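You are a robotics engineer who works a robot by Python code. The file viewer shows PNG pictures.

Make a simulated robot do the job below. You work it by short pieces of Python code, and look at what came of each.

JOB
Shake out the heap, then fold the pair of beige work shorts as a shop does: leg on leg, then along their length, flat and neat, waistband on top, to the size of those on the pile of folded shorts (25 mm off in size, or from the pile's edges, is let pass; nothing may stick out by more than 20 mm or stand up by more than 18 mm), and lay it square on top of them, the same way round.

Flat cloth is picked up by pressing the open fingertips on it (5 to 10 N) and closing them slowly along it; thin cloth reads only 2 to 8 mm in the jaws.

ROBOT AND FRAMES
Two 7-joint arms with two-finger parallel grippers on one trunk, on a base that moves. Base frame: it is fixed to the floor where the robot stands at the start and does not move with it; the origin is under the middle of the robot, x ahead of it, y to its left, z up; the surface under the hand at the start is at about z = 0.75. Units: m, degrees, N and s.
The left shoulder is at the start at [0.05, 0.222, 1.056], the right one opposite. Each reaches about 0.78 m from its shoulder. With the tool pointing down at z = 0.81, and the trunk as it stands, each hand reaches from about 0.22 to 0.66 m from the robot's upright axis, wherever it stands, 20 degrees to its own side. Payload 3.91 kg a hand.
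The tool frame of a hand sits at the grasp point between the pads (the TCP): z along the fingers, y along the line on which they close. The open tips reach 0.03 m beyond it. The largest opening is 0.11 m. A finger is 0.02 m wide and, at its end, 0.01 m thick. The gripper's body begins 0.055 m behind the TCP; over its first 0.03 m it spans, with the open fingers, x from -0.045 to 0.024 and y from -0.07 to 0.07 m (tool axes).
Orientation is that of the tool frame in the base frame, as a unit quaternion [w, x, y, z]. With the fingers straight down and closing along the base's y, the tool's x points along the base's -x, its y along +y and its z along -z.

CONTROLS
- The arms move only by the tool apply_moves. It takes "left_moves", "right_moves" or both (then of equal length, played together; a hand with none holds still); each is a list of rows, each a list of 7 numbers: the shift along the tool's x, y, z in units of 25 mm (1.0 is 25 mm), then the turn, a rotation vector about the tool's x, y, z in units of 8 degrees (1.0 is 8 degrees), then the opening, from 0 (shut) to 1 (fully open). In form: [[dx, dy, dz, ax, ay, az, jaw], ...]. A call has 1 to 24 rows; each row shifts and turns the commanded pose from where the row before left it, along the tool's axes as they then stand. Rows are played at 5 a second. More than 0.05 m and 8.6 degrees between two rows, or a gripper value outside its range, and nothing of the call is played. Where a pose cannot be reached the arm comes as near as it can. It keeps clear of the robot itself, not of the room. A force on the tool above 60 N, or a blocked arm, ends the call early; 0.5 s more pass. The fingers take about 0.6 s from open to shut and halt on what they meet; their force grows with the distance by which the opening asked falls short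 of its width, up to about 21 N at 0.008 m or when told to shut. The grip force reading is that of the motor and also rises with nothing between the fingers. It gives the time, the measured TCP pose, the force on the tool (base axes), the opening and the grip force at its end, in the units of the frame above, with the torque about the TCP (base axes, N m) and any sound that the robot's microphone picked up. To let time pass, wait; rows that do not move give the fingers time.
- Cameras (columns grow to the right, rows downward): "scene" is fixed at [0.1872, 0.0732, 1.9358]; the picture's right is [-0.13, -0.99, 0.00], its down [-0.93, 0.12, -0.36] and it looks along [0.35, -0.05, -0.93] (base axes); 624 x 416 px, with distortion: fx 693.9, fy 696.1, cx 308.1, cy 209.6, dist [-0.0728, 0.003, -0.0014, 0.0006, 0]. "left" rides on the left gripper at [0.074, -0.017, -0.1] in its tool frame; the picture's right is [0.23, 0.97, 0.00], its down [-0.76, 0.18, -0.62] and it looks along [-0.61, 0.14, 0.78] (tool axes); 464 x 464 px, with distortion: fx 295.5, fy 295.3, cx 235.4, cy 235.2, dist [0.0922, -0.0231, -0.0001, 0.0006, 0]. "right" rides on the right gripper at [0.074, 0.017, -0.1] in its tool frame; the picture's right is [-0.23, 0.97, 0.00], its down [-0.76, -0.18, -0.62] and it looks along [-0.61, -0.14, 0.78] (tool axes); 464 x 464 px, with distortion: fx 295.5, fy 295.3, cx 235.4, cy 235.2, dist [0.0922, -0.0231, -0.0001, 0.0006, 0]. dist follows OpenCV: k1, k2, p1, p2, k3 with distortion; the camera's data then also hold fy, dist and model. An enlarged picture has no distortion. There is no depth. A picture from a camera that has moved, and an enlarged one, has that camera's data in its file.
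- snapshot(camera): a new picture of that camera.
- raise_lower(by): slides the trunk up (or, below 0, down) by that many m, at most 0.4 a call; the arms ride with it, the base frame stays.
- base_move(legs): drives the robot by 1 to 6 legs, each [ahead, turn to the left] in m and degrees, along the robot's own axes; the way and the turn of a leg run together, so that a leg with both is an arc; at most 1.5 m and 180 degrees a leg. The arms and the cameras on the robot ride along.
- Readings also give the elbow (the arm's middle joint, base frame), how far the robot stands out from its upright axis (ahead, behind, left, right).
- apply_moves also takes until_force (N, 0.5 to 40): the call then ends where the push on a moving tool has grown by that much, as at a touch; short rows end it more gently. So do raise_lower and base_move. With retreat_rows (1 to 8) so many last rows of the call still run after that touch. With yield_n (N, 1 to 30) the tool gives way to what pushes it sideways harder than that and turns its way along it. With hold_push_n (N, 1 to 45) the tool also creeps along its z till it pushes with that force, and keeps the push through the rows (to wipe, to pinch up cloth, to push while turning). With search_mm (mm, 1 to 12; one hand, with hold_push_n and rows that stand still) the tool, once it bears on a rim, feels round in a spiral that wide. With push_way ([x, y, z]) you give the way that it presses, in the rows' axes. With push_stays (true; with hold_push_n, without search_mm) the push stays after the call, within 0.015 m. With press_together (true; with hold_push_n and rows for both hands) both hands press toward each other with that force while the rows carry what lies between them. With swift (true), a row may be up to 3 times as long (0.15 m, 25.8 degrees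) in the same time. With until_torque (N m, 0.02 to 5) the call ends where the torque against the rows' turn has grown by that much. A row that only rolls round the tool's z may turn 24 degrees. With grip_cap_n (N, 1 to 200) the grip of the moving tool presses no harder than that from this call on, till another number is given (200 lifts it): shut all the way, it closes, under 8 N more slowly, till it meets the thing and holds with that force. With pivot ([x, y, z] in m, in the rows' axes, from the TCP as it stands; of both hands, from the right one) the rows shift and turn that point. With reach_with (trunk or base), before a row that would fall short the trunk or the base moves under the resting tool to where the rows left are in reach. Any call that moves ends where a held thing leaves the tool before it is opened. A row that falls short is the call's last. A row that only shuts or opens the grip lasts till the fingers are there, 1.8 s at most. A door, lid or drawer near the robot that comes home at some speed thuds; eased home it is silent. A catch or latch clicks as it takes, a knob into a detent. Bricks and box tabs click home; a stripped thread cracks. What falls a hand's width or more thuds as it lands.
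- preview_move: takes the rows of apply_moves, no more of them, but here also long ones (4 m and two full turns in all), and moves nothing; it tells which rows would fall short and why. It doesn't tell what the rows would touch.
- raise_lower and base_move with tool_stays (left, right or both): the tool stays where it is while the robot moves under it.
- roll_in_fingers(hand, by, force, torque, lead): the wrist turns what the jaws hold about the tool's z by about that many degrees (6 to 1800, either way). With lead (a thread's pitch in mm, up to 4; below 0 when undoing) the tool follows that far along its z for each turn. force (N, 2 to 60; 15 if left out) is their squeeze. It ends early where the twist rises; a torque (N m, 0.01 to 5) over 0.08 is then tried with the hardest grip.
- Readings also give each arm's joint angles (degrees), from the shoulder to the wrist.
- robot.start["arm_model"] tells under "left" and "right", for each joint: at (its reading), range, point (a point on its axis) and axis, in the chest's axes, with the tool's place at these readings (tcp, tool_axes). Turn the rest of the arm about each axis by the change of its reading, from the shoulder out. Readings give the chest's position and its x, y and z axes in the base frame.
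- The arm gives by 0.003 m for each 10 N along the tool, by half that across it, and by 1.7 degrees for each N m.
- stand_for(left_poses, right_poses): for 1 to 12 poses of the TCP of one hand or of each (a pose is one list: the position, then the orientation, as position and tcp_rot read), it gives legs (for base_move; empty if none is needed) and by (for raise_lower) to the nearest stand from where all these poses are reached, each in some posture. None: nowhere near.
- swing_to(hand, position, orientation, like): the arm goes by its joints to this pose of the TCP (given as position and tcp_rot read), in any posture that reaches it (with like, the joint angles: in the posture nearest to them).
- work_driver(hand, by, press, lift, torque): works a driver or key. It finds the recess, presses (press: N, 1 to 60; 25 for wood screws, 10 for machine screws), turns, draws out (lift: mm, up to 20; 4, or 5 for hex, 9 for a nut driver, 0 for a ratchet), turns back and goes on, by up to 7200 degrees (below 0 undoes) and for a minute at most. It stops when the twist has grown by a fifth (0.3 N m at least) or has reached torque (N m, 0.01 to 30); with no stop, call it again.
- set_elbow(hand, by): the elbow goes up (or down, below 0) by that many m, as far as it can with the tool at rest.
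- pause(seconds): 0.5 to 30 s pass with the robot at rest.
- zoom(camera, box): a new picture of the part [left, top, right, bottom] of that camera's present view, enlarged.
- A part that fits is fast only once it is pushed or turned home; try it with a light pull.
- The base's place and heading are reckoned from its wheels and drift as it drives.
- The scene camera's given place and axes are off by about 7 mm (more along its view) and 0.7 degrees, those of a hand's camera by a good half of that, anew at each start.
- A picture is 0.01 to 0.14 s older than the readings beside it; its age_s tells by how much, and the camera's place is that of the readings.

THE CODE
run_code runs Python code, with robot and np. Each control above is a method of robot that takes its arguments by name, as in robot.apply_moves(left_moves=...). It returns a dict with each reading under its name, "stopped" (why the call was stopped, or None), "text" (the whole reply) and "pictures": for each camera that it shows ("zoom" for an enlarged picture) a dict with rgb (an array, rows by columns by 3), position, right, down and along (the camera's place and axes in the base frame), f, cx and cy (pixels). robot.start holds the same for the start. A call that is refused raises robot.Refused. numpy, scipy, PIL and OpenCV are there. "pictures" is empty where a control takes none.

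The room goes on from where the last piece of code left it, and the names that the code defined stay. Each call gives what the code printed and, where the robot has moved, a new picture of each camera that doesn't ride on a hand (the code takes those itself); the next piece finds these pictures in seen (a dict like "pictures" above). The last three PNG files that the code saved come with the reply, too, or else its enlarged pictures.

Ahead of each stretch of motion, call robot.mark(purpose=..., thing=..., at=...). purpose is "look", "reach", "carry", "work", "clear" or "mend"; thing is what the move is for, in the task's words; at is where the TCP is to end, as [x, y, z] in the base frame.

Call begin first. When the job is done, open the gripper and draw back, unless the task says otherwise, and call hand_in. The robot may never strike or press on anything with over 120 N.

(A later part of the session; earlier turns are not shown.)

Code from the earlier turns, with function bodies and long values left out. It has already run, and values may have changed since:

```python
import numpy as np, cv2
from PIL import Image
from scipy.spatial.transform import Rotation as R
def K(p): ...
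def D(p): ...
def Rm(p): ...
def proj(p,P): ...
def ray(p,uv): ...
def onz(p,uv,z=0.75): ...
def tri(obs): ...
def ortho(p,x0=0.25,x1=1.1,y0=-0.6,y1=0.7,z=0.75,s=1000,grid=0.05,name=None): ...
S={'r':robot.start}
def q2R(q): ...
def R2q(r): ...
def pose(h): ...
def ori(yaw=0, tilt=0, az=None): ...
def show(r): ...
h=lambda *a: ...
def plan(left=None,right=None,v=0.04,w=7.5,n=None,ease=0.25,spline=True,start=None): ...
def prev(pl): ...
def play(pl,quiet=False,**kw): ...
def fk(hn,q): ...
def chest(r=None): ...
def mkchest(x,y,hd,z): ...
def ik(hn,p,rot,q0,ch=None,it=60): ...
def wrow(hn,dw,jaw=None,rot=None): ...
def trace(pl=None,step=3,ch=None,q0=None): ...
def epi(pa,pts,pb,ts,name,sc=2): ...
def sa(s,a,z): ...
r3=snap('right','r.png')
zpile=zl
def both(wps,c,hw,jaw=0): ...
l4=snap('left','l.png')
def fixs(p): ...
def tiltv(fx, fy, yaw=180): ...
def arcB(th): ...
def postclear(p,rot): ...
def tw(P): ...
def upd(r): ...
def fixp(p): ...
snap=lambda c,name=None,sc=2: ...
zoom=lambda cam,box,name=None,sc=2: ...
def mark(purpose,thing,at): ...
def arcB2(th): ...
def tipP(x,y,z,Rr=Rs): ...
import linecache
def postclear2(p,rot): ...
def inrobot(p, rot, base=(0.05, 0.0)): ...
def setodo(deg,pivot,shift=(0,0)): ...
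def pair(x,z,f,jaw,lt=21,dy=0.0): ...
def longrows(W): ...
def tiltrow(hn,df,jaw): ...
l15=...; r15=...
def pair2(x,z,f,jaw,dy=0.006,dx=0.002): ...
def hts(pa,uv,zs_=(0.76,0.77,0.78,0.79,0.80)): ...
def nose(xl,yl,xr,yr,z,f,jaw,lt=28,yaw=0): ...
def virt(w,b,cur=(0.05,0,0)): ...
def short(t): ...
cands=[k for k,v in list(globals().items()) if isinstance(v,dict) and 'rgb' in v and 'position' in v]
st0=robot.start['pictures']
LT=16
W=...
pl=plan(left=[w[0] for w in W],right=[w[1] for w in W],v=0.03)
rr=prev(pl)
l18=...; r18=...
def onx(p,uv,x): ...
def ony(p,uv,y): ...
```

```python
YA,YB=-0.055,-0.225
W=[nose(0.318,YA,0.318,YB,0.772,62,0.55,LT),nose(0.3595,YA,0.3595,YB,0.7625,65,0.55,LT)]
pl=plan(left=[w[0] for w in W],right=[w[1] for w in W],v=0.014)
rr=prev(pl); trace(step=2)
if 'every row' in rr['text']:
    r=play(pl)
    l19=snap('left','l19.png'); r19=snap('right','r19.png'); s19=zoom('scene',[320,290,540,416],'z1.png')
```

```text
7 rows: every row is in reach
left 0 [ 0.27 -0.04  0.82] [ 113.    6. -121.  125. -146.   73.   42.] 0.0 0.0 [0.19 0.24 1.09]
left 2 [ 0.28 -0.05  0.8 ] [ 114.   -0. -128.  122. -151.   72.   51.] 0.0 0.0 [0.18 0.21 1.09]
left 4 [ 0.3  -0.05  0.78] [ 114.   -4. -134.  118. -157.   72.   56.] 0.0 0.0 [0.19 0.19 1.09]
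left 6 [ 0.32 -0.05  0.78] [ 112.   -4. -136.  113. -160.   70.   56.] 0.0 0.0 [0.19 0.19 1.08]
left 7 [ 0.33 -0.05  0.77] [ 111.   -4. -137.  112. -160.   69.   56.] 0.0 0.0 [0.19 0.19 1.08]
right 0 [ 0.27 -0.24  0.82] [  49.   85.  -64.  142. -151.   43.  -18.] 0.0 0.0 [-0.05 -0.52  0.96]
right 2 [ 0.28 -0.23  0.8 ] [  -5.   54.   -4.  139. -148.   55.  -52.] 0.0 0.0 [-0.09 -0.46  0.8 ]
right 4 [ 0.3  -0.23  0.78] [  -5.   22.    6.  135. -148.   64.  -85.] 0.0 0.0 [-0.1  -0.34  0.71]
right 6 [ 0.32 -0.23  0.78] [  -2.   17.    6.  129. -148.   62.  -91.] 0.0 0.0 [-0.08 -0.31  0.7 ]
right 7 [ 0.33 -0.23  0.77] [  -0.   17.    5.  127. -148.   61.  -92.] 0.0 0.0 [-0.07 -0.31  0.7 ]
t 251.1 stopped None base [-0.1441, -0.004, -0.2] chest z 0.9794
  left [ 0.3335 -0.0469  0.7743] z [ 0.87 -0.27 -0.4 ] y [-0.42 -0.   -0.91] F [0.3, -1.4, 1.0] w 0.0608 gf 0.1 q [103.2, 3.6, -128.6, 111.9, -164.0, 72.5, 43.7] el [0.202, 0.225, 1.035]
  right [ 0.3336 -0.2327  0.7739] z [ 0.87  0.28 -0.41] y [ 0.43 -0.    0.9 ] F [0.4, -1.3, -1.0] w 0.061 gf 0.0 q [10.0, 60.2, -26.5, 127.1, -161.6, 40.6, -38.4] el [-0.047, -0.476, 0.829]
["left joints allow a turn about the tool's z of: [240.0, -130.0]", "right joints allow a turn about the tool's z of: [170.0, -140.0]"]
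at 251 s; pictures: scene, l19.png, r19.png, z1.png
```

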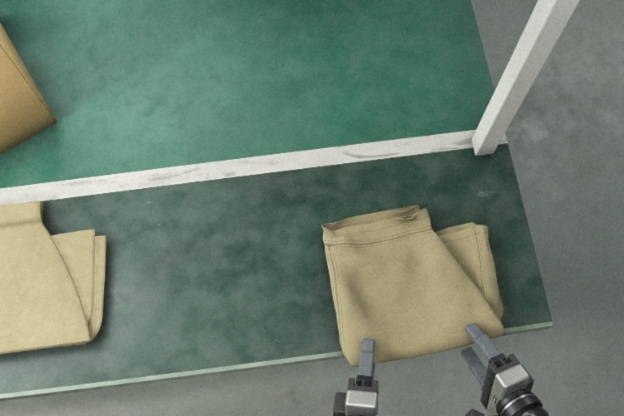

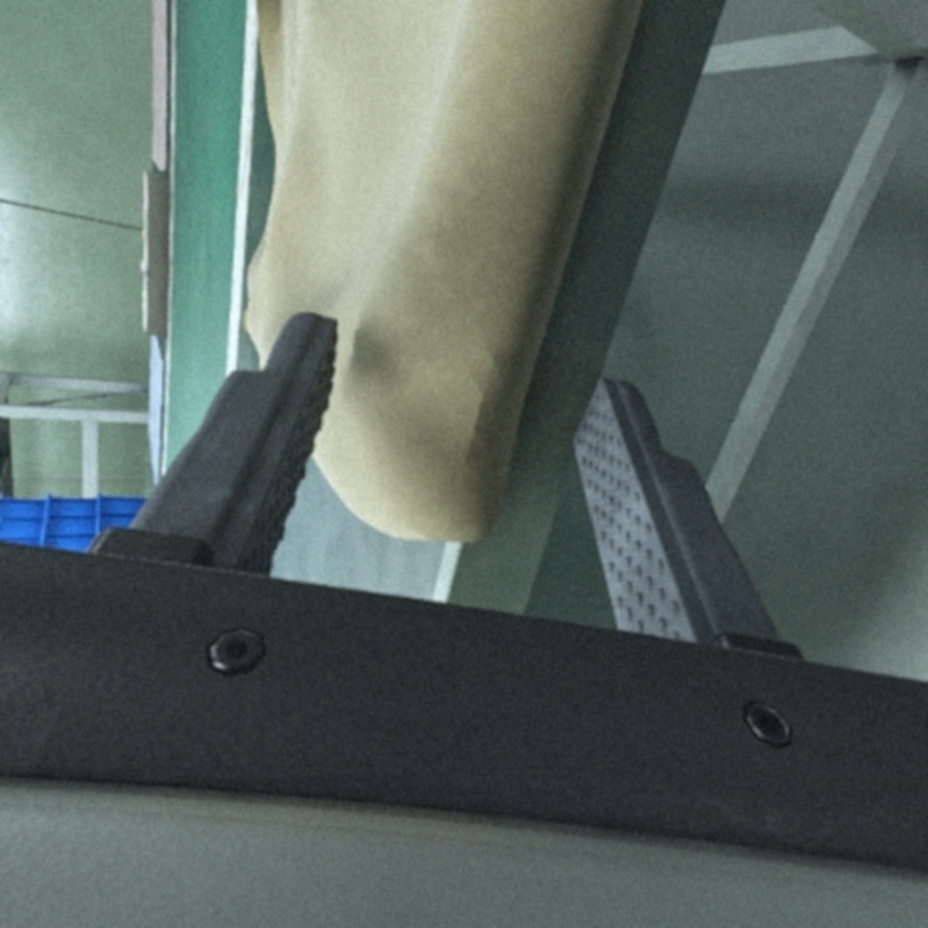

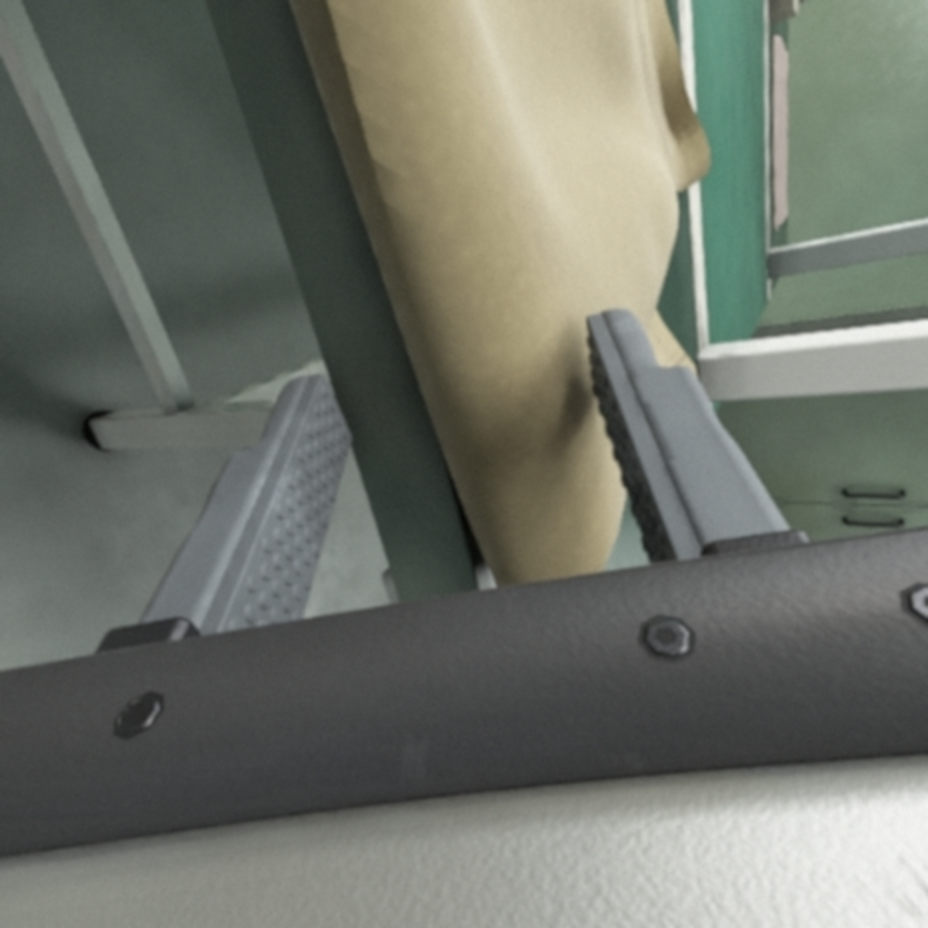

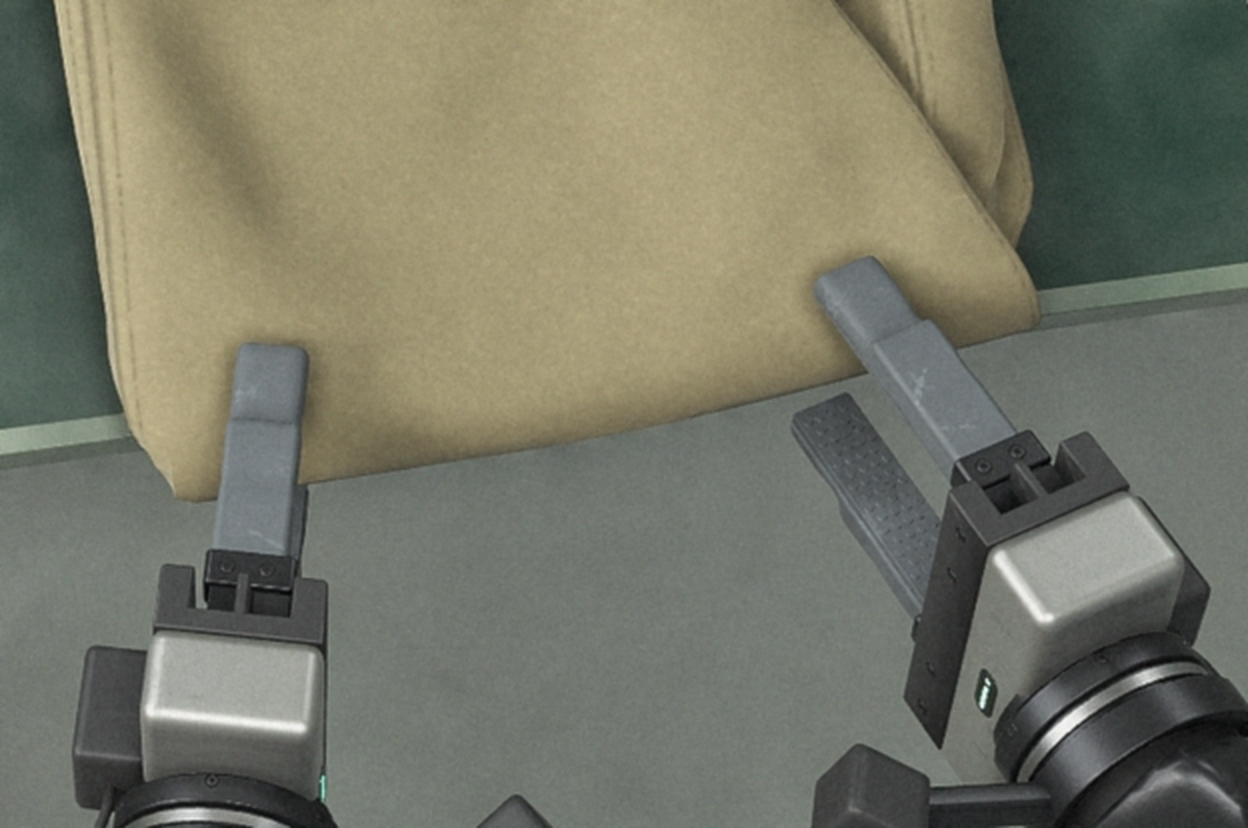

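```python
for hn,uvs in(('right',dict(low=[(793,418),(848,394)],up=[(816,282),(876,257)])),('left',dict(up=[(239,345),(308,347)]))):
    p,rot=pose(hn); w=S['r'][hn+'_grip_width']; sg=np.sign(rot.apply([0,1,0])[2])
    for k,L in uvs.items():
        yy=-sg*w/2 if k=='low' else sg*(w/2+0.005)
        P=p+rot.apply([[0.01,yy,0.03],[-0.01,yy,0.03]])
        print(hn,k,np.round(P,4).tolist(),np.round(onz(s19,[h(*u) for u in L],P[:,2].mean()),4).tolist())
print('table front edge',np.round(onz(s19,[h(10,455),h(120,440),h(1050,312),h(1240,286)],0.75),4).tolist())
print('nose',np.round(onz(s19,[h(310,484),h(860,375),h(955,349)],0.765),4).tolist())
```

```text
right low [[0.3441, -0.2147, 0.7352], [0.3491, -0.2339, 0.7328]] [[0.3414, -0.2132, 0.734], [0.3464, -0.2315, 0.734]]
right up [[0.3723, -0.2148, 0.7949], [0.3774, -0.234, 0.7925]] [[0.372, -0.2141, 0.7937], [0.377, -0.2334, 0.7937]]
left up [[0.3721, -0.0647, 0.7955], [0.377, -0.0454, 0.7931]] [[0.3763, -0.0419, 0.7943], [0.373, -0.0619, 0.7943]]
table front edge [[0.3601, 0.0277, 0.75], [0.3601, -0.006, 0.75], [0.3605, -0.2942, 0.75], [0.3605, -0.3539, 0.75]]
nose [[0.3375, -0.0591, 0.765], [0.3474, -0.2285, 0.765], [0.3512, -0.2586, 0.765]]
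at 251 s; pictures: none, as the robot has not moved
```

```python
W=[nose(0.3605,YA,0.3625,YB,0.7625,65,0.45,LT),nose(0.3615,YA,0.3635,YB,0.764,65,0.25,LT),nose(0.3635,YA,0.3655,YB,0.768,65,0.0,LT)]
pl=plan(left=[w[0] for w in W],right=[w[1] for w in W],n=9,ease=0)
for k in pl: pl[k]+=[[0,0,0,0,0,0,0]]
rr=prev(pl)
mark('work','grip the folded edge of the shorts',W[-1][0][0])
r=play(pl)
l19=snap('left','l19.png'); r19=snap('right','r19.png'); s19=zoom('scene',[300,195,560,416],'z1.png')
```

```text
10 rows: every row is in reach
t 254.4 stopped None base [-0.1441, -0.0041, -0.2] chest z 0.9793
  left [ 0.3368 -0.0472  0.7799] z [ 0.87 -0.28 -0.41] y [-0.43 -0.   -0.9 ] F [0.5, -1.7, 2.6] w 0.0092 gf 20.9 q [103.9, 4.2, -127.9, 111.7, -163.0, 71.3, 42.7] el [0.201, 0.228, 1.039]
  right [ 0.3385 -0.2335  0.7808] z [ 0.87  0.27 -0.4 ] y [ 0.42 -0.    0.91] F [-0.3, -1.3, -1.6] w 0.0095 gf 21.1 q [11.4, 59.9, -26.5, 127.0, -161.3, 41.4, -38.8] el [-0.043, -0.475, 0.829]
["left joints allow a turn about the tool's z of: [240.0, -130.0]", "right joints allow a turn about the tool's z of: [170.0, -140.0]"]
at 254 s; pictures: scene, l19.png, r19.png, z1.png
```

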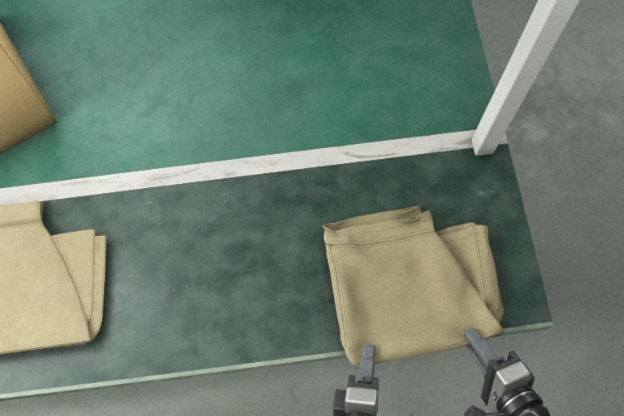

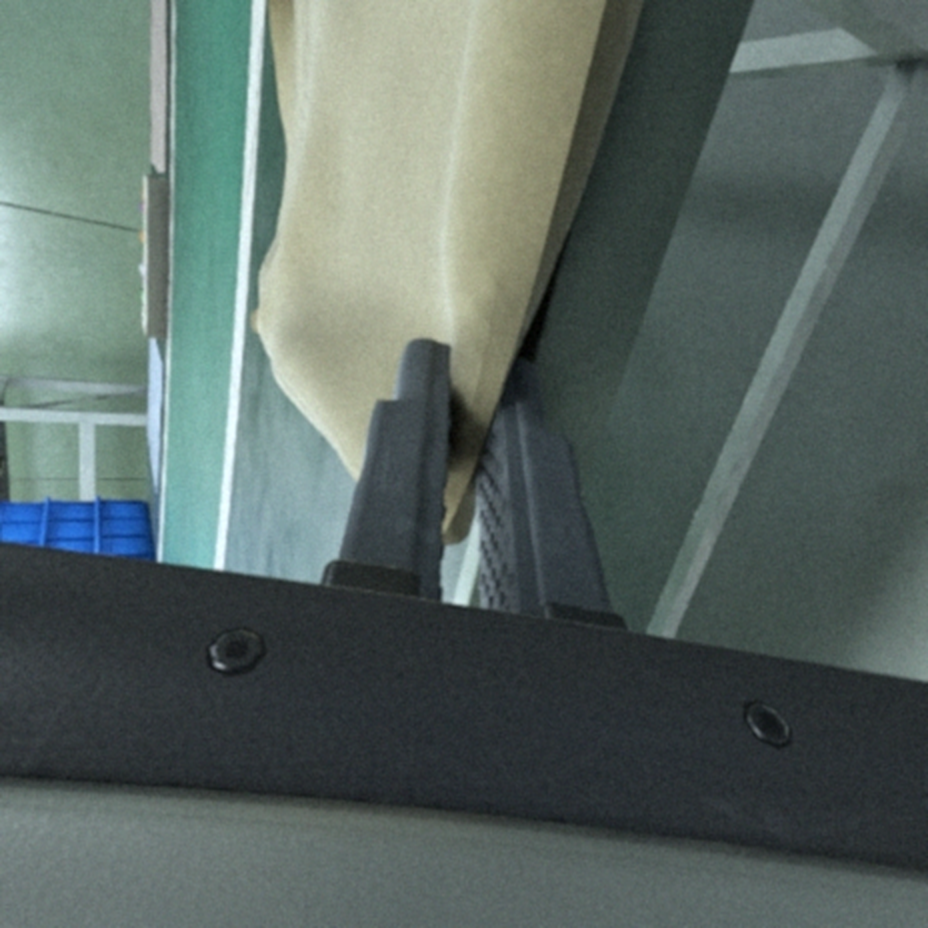

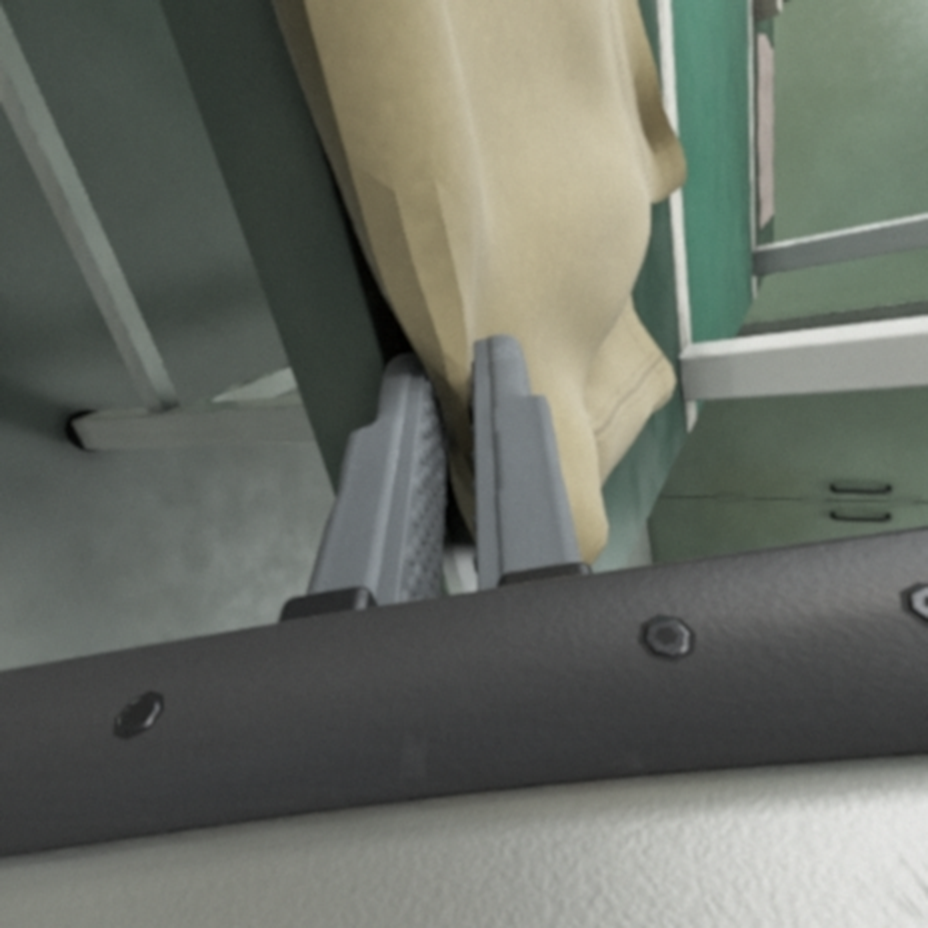

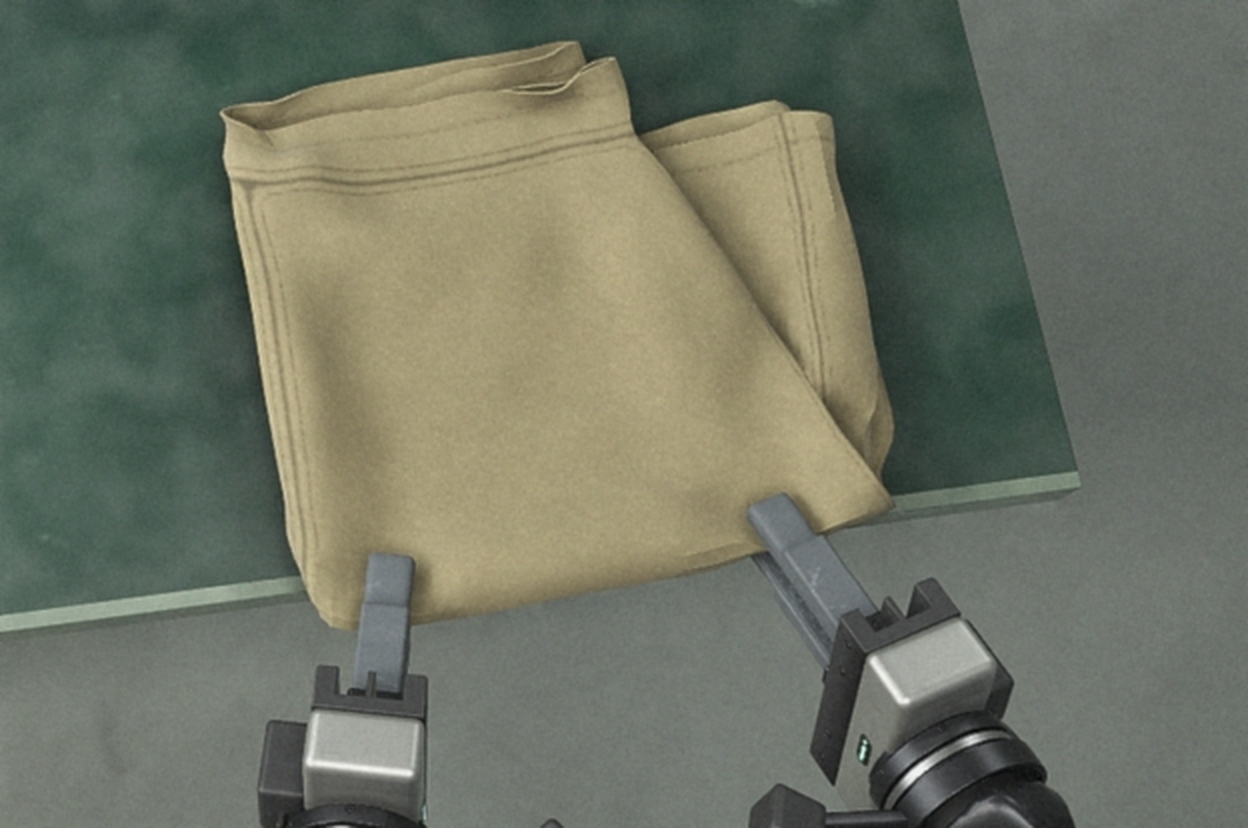

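```python
D=0.022
a=nose(0.3635-D,YA,0.3655-D,YB,0.768,64,0.0,LT)
pl=plan(left=[a[0]],right=[a[1]],n=3,ease=0)
Wr=[nose(0,0,0.3655-D-0.001,YB,0.764,64,0.3,LT)[1],nose(0,0,0.350,YB,0.7615,65,0.55,LT)[1],nose(0,0,0.3615,YB,0.7615,65,0.55,LT)[1]]
pl2=plan(right=Wr,n=5,ease=0,start={'right':(a[1][0],a[1][1],0.09)})
Wc=[nose(0,0,0.3625,YB,0.7625,65,0.4,LT)[1],nose(0,0,0.3635,YB,0.764,65,0.25,LT)[1],nose(0,0,0.3655,YB,0.768,65,0.0,LT)[1]]
pl3=plan(right=Wc,n=7,ease=0,start={'right':Wr[-1]})
al={'right_moves':pl['right_moves']+pl2['right_moves']+pl3['right_moves']+[[0,0,0,0,0,0,0]]}
al['left_moves']=pl['left_moves']+[[0,0,0,0,0,0,0]]*(len(al['right_moves'])-3)
rr=prev(al)
if 'every row' in rr['text']:
    r=play(al)
    l19=snap('left','l19.png'); r19=snap('right','r19.png'); s19=zoom('scene',[300,195,560,416],'z1.png')
```

```text
16 rows: every row is in reach
t 259.0 stopped None base [-0.1441, -0.0041, -0.2] chest z 0.9789
  left [ 0.3161 -0.0464  0.7807] z [ 0.87 -0.28 -0.42] y [-0.43  0.   -0.9 ] F [3.6, -3.5, 1.9] w 0.0092 gf 21.2 q [104.0, 4.1, -127.1, 115.6, -162.4, 74.9, 43.2] el [0.201, 0.227, 1.039]
  right [ 0.3398 -0.2336  0.7798] z [ 0.87  0.28 -0.41] y [0.43 0.01 0.9 ] F [-0.7, -0.4, -2.0] w 0.0084 gf 21.3 q [9.6, 57.2, -23.0, 126.5, -157.7, 42.5, -44.6] el [-0.046, -0.468, 0.816]
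["left joints allow a turn about the tool's z of: [80.0, -130.0]", "right joints allow a turn about the tool's z of: [160.0, -140.0]"]
at 259 s; pictures: scene, l19.png, r19.png, z1.png
```

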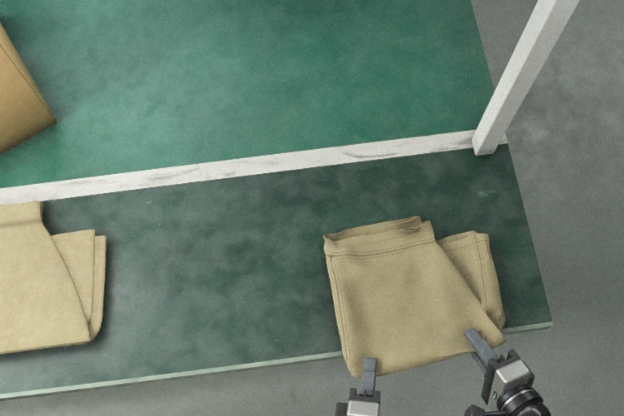

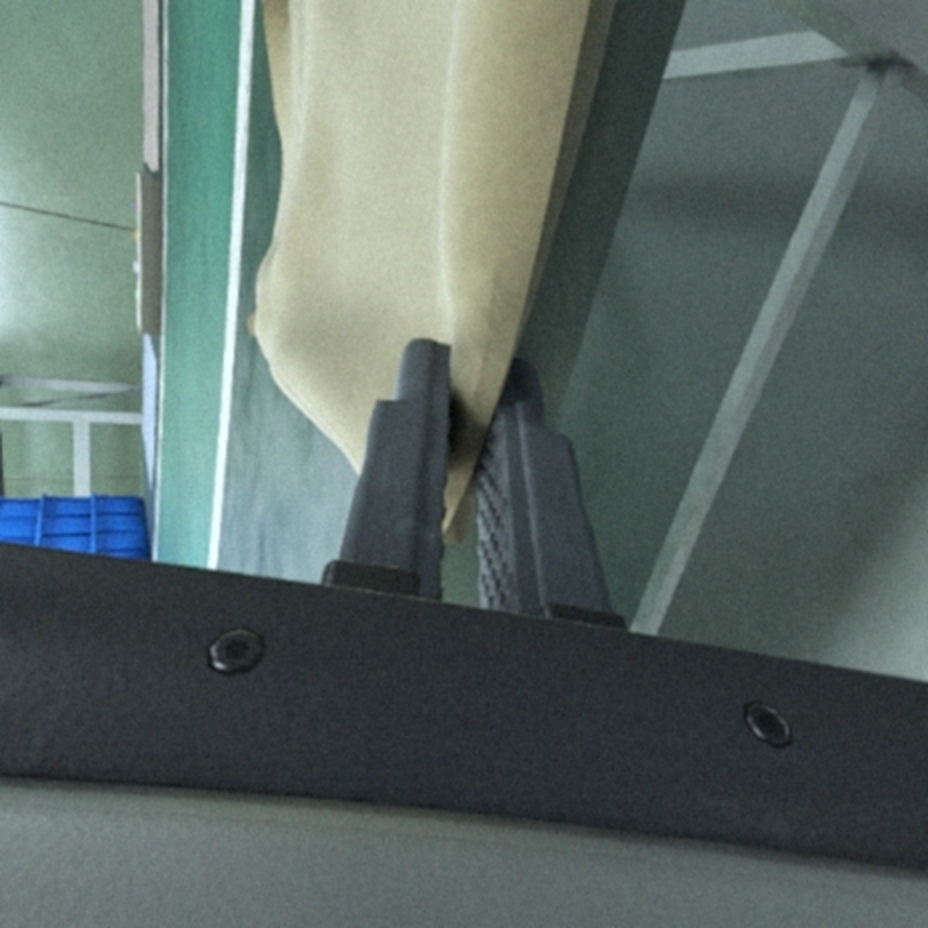

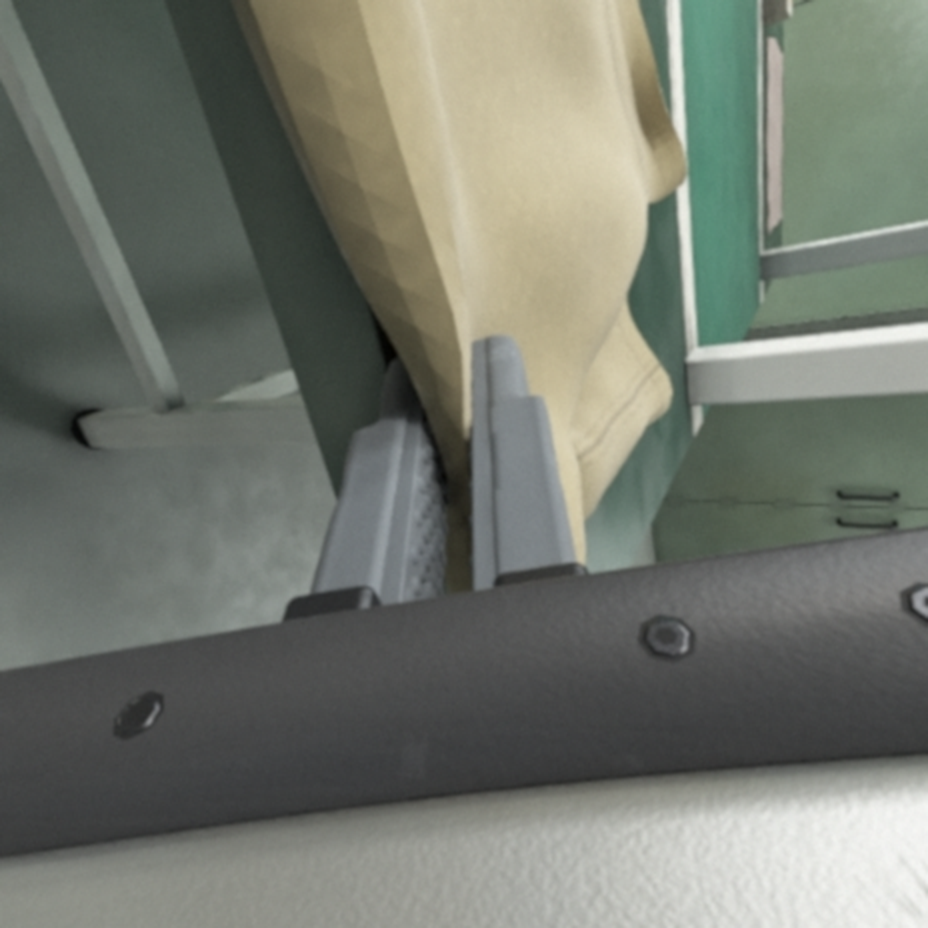

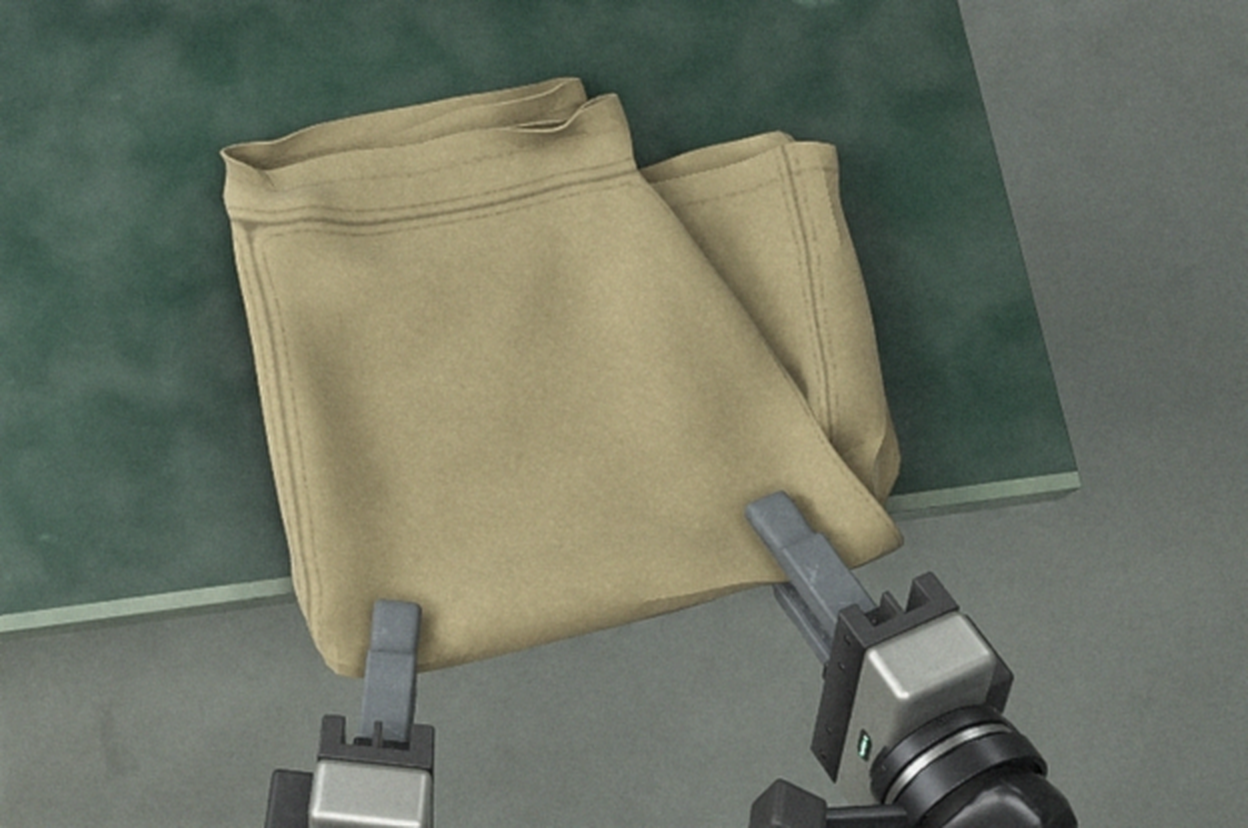

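```python
ortho(s19,0.28,0.66,-0.36,0.06,0.768,2200,name='o.png')
TL0=pose('left')[0]+0.03*pose('left')[1].apply([0,0,1]); TR0=pose('right')[0]+0.03*pose('right')[1].apply([0,0,1]); print(TL0,TR0)
Image.fromarray(cv2.resize(zpile['rgb'],None,fx=2,fy=2)).save('z1.png')
Image.fromarray(np.hstack([cv2.resize(q['rgb'],None,fx=1.5,fy=1.5) for q in (l4,r3)])).save('z2.png')
```

```text
Traceback (most recent call last):
  File "code109", line 2, in <module>
    ortho(s19,0.28,0.66,-0.36,0.06,0.768,2200,name='o.png')
    ~~~~~^^^^^^^^^^^^^^^^^^^^^^^^^^^^^^^^^^^^^^^^^^^^^^^^^^
  File "code2", line 35, in ortho
    uv=proj(p,np.c_[X.ravel(),Y.ravel(),np.full(X.size,z)]).astype(np.float32)
       ~~~~^^^^^^^^^^^^^^^^^^^^^^^^^^^^^^^^^^^^^^^^^^^^^^^^
  File "code2", line 13, in proj
    k1,k2,p1,p2,k3=D(p); r2=x*x+y*y
                   ~^^^
TypeError: 'float' object is not callable
at 259 s; pictures: none, as the robot has not moved
```

```python
src=''.join(linecache.getlines('code2'))
i=src.find('def D('); j=src.find('def ',i+4); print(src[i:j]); exec(src[i:j])
ortho(s19,0.28,0.66,-0.36,0.06,0.768,2200,name='o.png')
TL0=pose('left')[0]+0.03*pose('left')[1].apply([0,0,1]); TR0=pose('right')[0]+0.03*pose('right')[1].apply([0,0,1]); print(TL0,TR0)
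Image.fromarray(cv2.resize(zpile['rgb'],None,fx=2,fy=2)).save('z1.png')
Image.fromarray(np.hstack([cv2.resize(q['rgb'],None,fx=1.5,fy=1.5) for q in (l4,r3)])).save('z2.png')
```

```text
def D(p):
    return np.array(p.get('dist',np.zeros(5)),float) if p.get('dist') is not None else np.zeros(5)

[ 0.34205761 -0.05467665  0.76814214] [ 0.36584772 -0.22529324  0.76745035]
at 259 s; pictures: o.png, z1.png, z2.png
```

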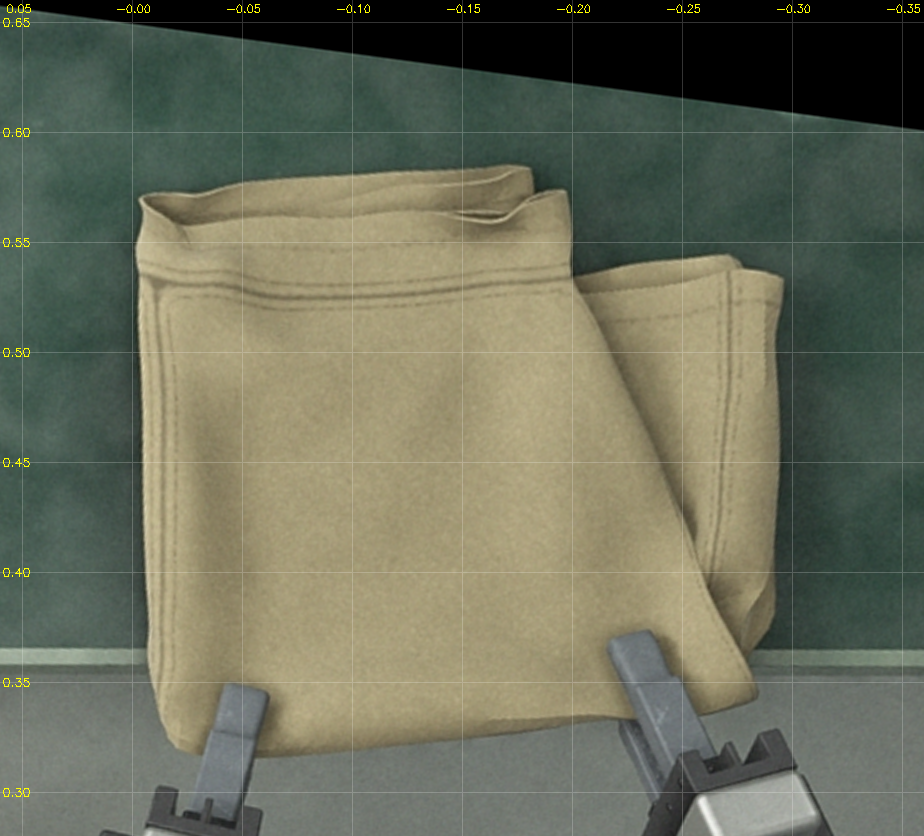

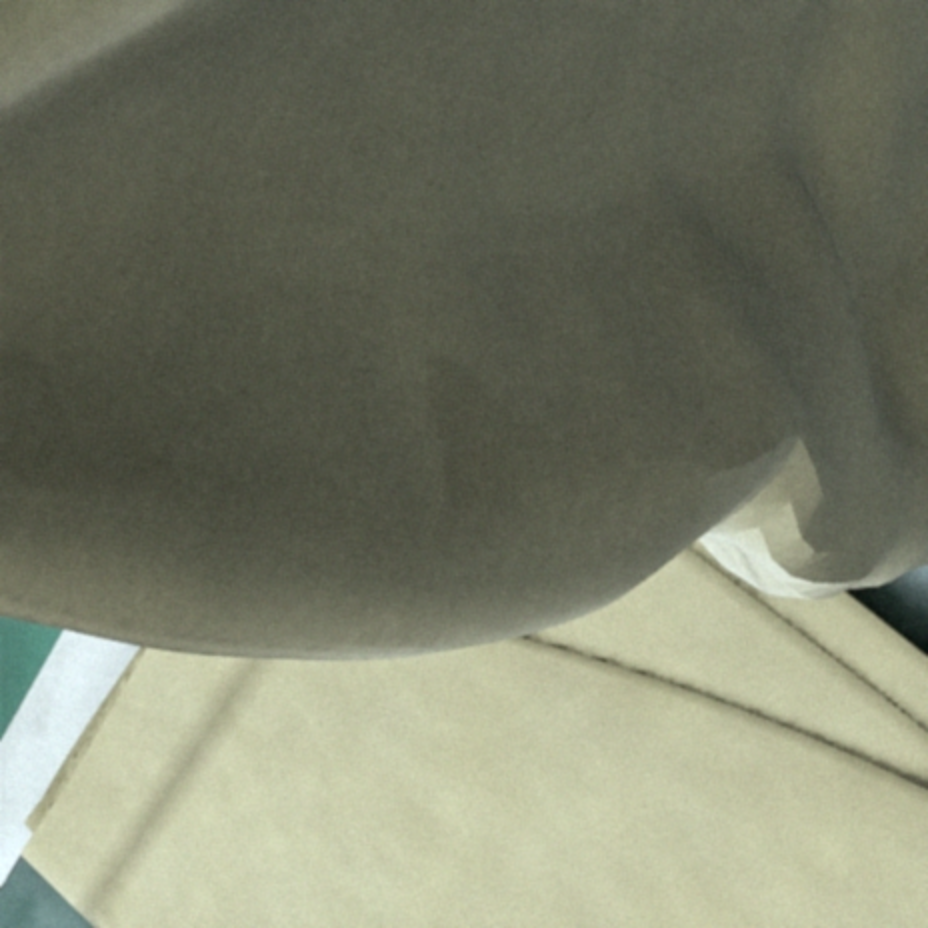

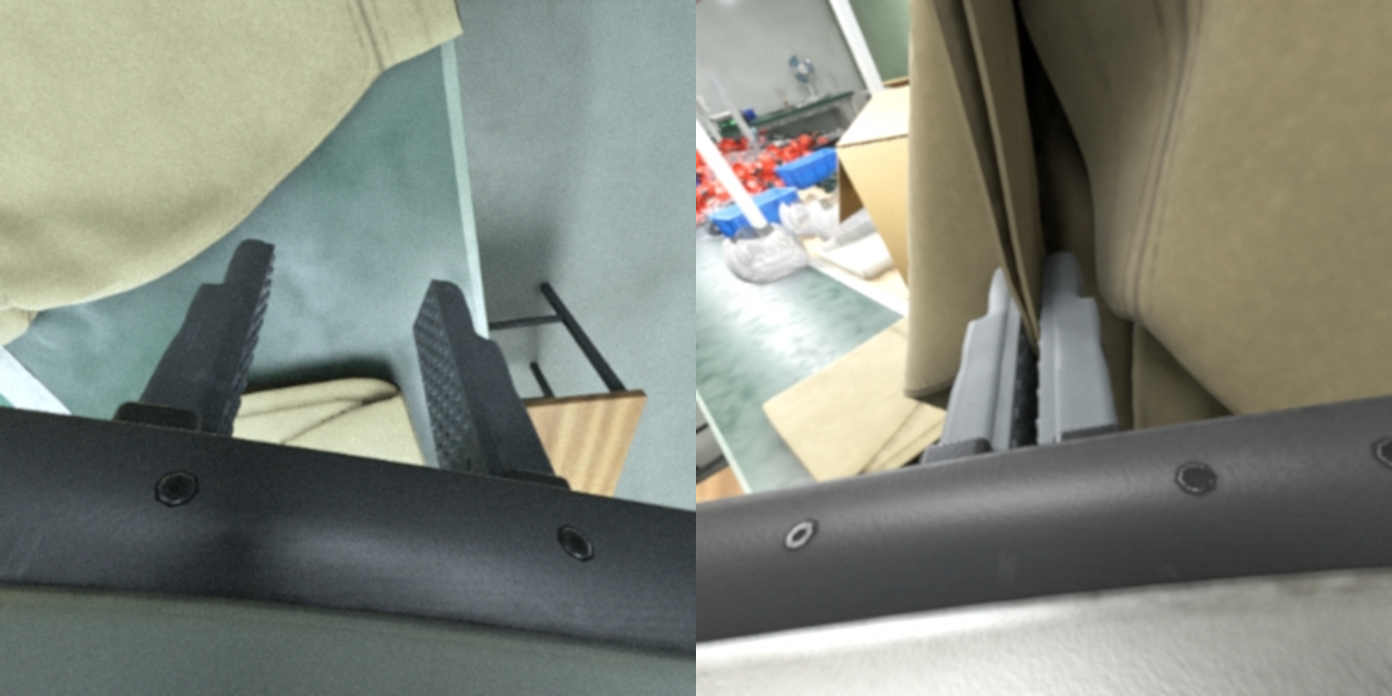

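```python
print('stool foot',np.round(onz(l4,[[364,190.5]],0.0),2),'seat',[np.round(onz(l4,[[430,262],[352,268]],z),2).tolist() for z in(0.45,0.55)])
d0=TR0-TL0; d0[2]=0
def pack(x,y,z,f,al,psi=-3.0,jaw=0,yaw=0):
    Z=R.from_euler('z',yaw,degrees=True)
    d=(Z*R.from_euler('y',al,degrees=True)*R.from_euler('z',psi,degrees=True)).apply(d0)
    Rl=Z*R.from_euler('y',-f,degrees=True)*R.from_euler('x',-(LT-psi),degrees=True)*ori(90,0,0)
    Rr=Z*R.from_euler('y',-f,degrees=True)*R.from_euler('x',LT+psi,degrees=True)*ori(-90,0,0)
    M=np.array([x,y,z])
    return (tipP(*(M-d/2),Rl),Rl,jaw),(tipP(*(M+d/2),Rr),Rr,jaw)
a=pack(0.354,-0.14,0.768,64.5,0,0); print(np.round(a[0][0],4),np.round(pose('left')[0],4),np.round(a[1][0],4),np.round(pose('right')[0],4))
LIFT=[pack(0.362,-0.14,0.81,58,25,0),pack(0.395,-0.14,0.89,45,55,-0.5),pack(0.44,-0.135,0.97,33,80,-2),pack(0.44,-0.11,1.01,28,88,-3)]
print(short(robot.preview_move(**longrows(LIFT))['text']))
cur=S['raw']['robot x, y, heading']
LAY=[pack(0.675,0.55,1.04,33,85),pack(0.635,0.55,0.995,35,70),pack(0.55,0.55,0.935,38,55),pack(0.517,0.55,0.885,42,45),pack(0.474,0.55,0.80,48,5),pack(0.43,0.55,0.805,46,0,jaw=0.4)]
for B2 in((0.05,0.42,0),(0.05,0.38,5),(0.03,0.42,0),(0.03,0.46,0),(0.06,0.34,10),(0.08,0.30,15),(0.02,0.40,8),(0.0,0.46,0)):
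    V=[pack(0.44,-0.11,1.0,28,88)]+[virt(w,B2+(0.079,),cur) for w in LAY]
    try: print(B2,short(robot.preview_move(**longrows(V))['text']))
    except Exception as e: print(B2,e)
```

```text
stool foot [[0.09 0.88 0.  ]] seat [[[0.07, 0.84, 0.45], [0.27, 0.81, 0.45]], [[0.13, 0.73, 0.55], [0.29, 0.7, 0.55]]]
[ 0.3161 -0.0464  0.7804] [ 0.3161 -0.0464  0.7807] [ 0.3399 -0.2336  0.7804] [ 0.3398 -0.2336  0.7798]
OK
(0.05, 0.42, 0) left row 7 (row 7: joint 4, 5 at its end (1 is at the shoulder)
(0.05, 0.38, 5) OK
(0.03, 0.42, 0) OK
(0.03, 0.46, 0) OK
(0.06, 0.34, 10) OK
(0.08, 0.3, 15) OK
(0.02, 0.4, 8) OK
(0.0, 0.46, 0) OK
at 259 s; pictures: scene
```

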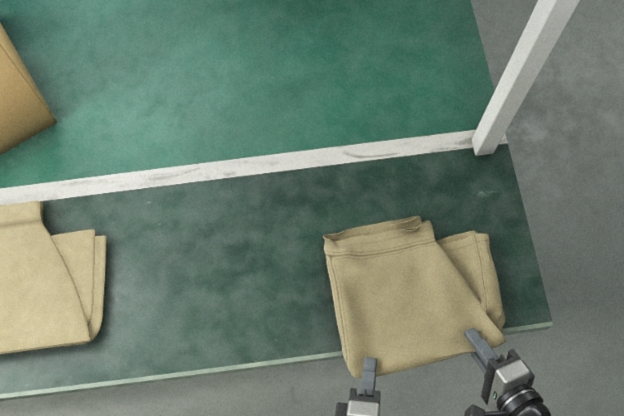

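```python
pl=plan(left=[w[0] for w in LIFT],right=[w[1] for w in LIFT],v=0.022)
rr=prev(pl)
if 'every row' in rr['text']:
    mark('carry','folded shorts to the pile',pack(0.474,0.55,0.80,48,5)[0][0])
    r=play(pl)
    if not r['stopped']:
        r=upd(robot.raise_lower(by=0.079)); show(r)
    l20=snap('left','l20.png'); r20=snap('right','r20.png'); s20=zoom('scene',[280,190,560,400],'z1.png')
```

```text
16 rows: every row is in reach
t 263.7 stopped None base [-0.1441, -0.0041, -0.2] chest z 0.9794
  left [ 0.4262 -0.0148  1.0425] z [ 0.44 -0.33 -0.84] y [-0.88  0.01 -0.47] F [1.6, -3.6, -1.9] w 0.0089 gf 21.2 q [122.8, 11.3, -100.2, 64.3, -69.2, 69.0, -41.1] el [0.159, 0.261, 1.137]
  right [ 0.4262 -0.203   1.029 ] z [ 0.46  0.23 -0.86] y [ 0.88 -0.    0.47] F [0.3, -0.3, -1.8] w 0.0081 gf 20.5 q [90.6, 32.6, -45.7, 78.2, -109.0, 103.4, -55.7] el [0.167, -0.371, 0.996]
["left joints allow a turn about the tool's z of: [130.0, -230.0]", "right joints allow a turn about the tool's z of: [230.0, -110.0]"]
t 265.4 stopped None base [-0.144, -0.0041, -0.2] chest z 1.058
  left [ 0.4268 -0.0153  1.1207] z [ 0.44 -0.33 -0.84] y [-0.88  0.01 -0.47] F [3.9, -2.3, 0.7] w 0.0089 gf 20.7 q [122.6, 11.2, -99.9, 64.1, -69.5, 69.2, -41.1] el [0.16, 0.261, 1.214]
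  right [ 0.4268 -0.203   1.1075] z [ 0.46  0.23 -0.86] y [ 0.88 -0.    0.47] F [-0.2, 1.1, -1.8] w 0.0081 gf 20.7 q [90.6, 32.5, -45.8, 78.1, -109.0, 103.4, -55.8] el [0.167, -0.37, 1.075]
at 267 s; pictures: scene, l20.png, r20.png, z1.png
```

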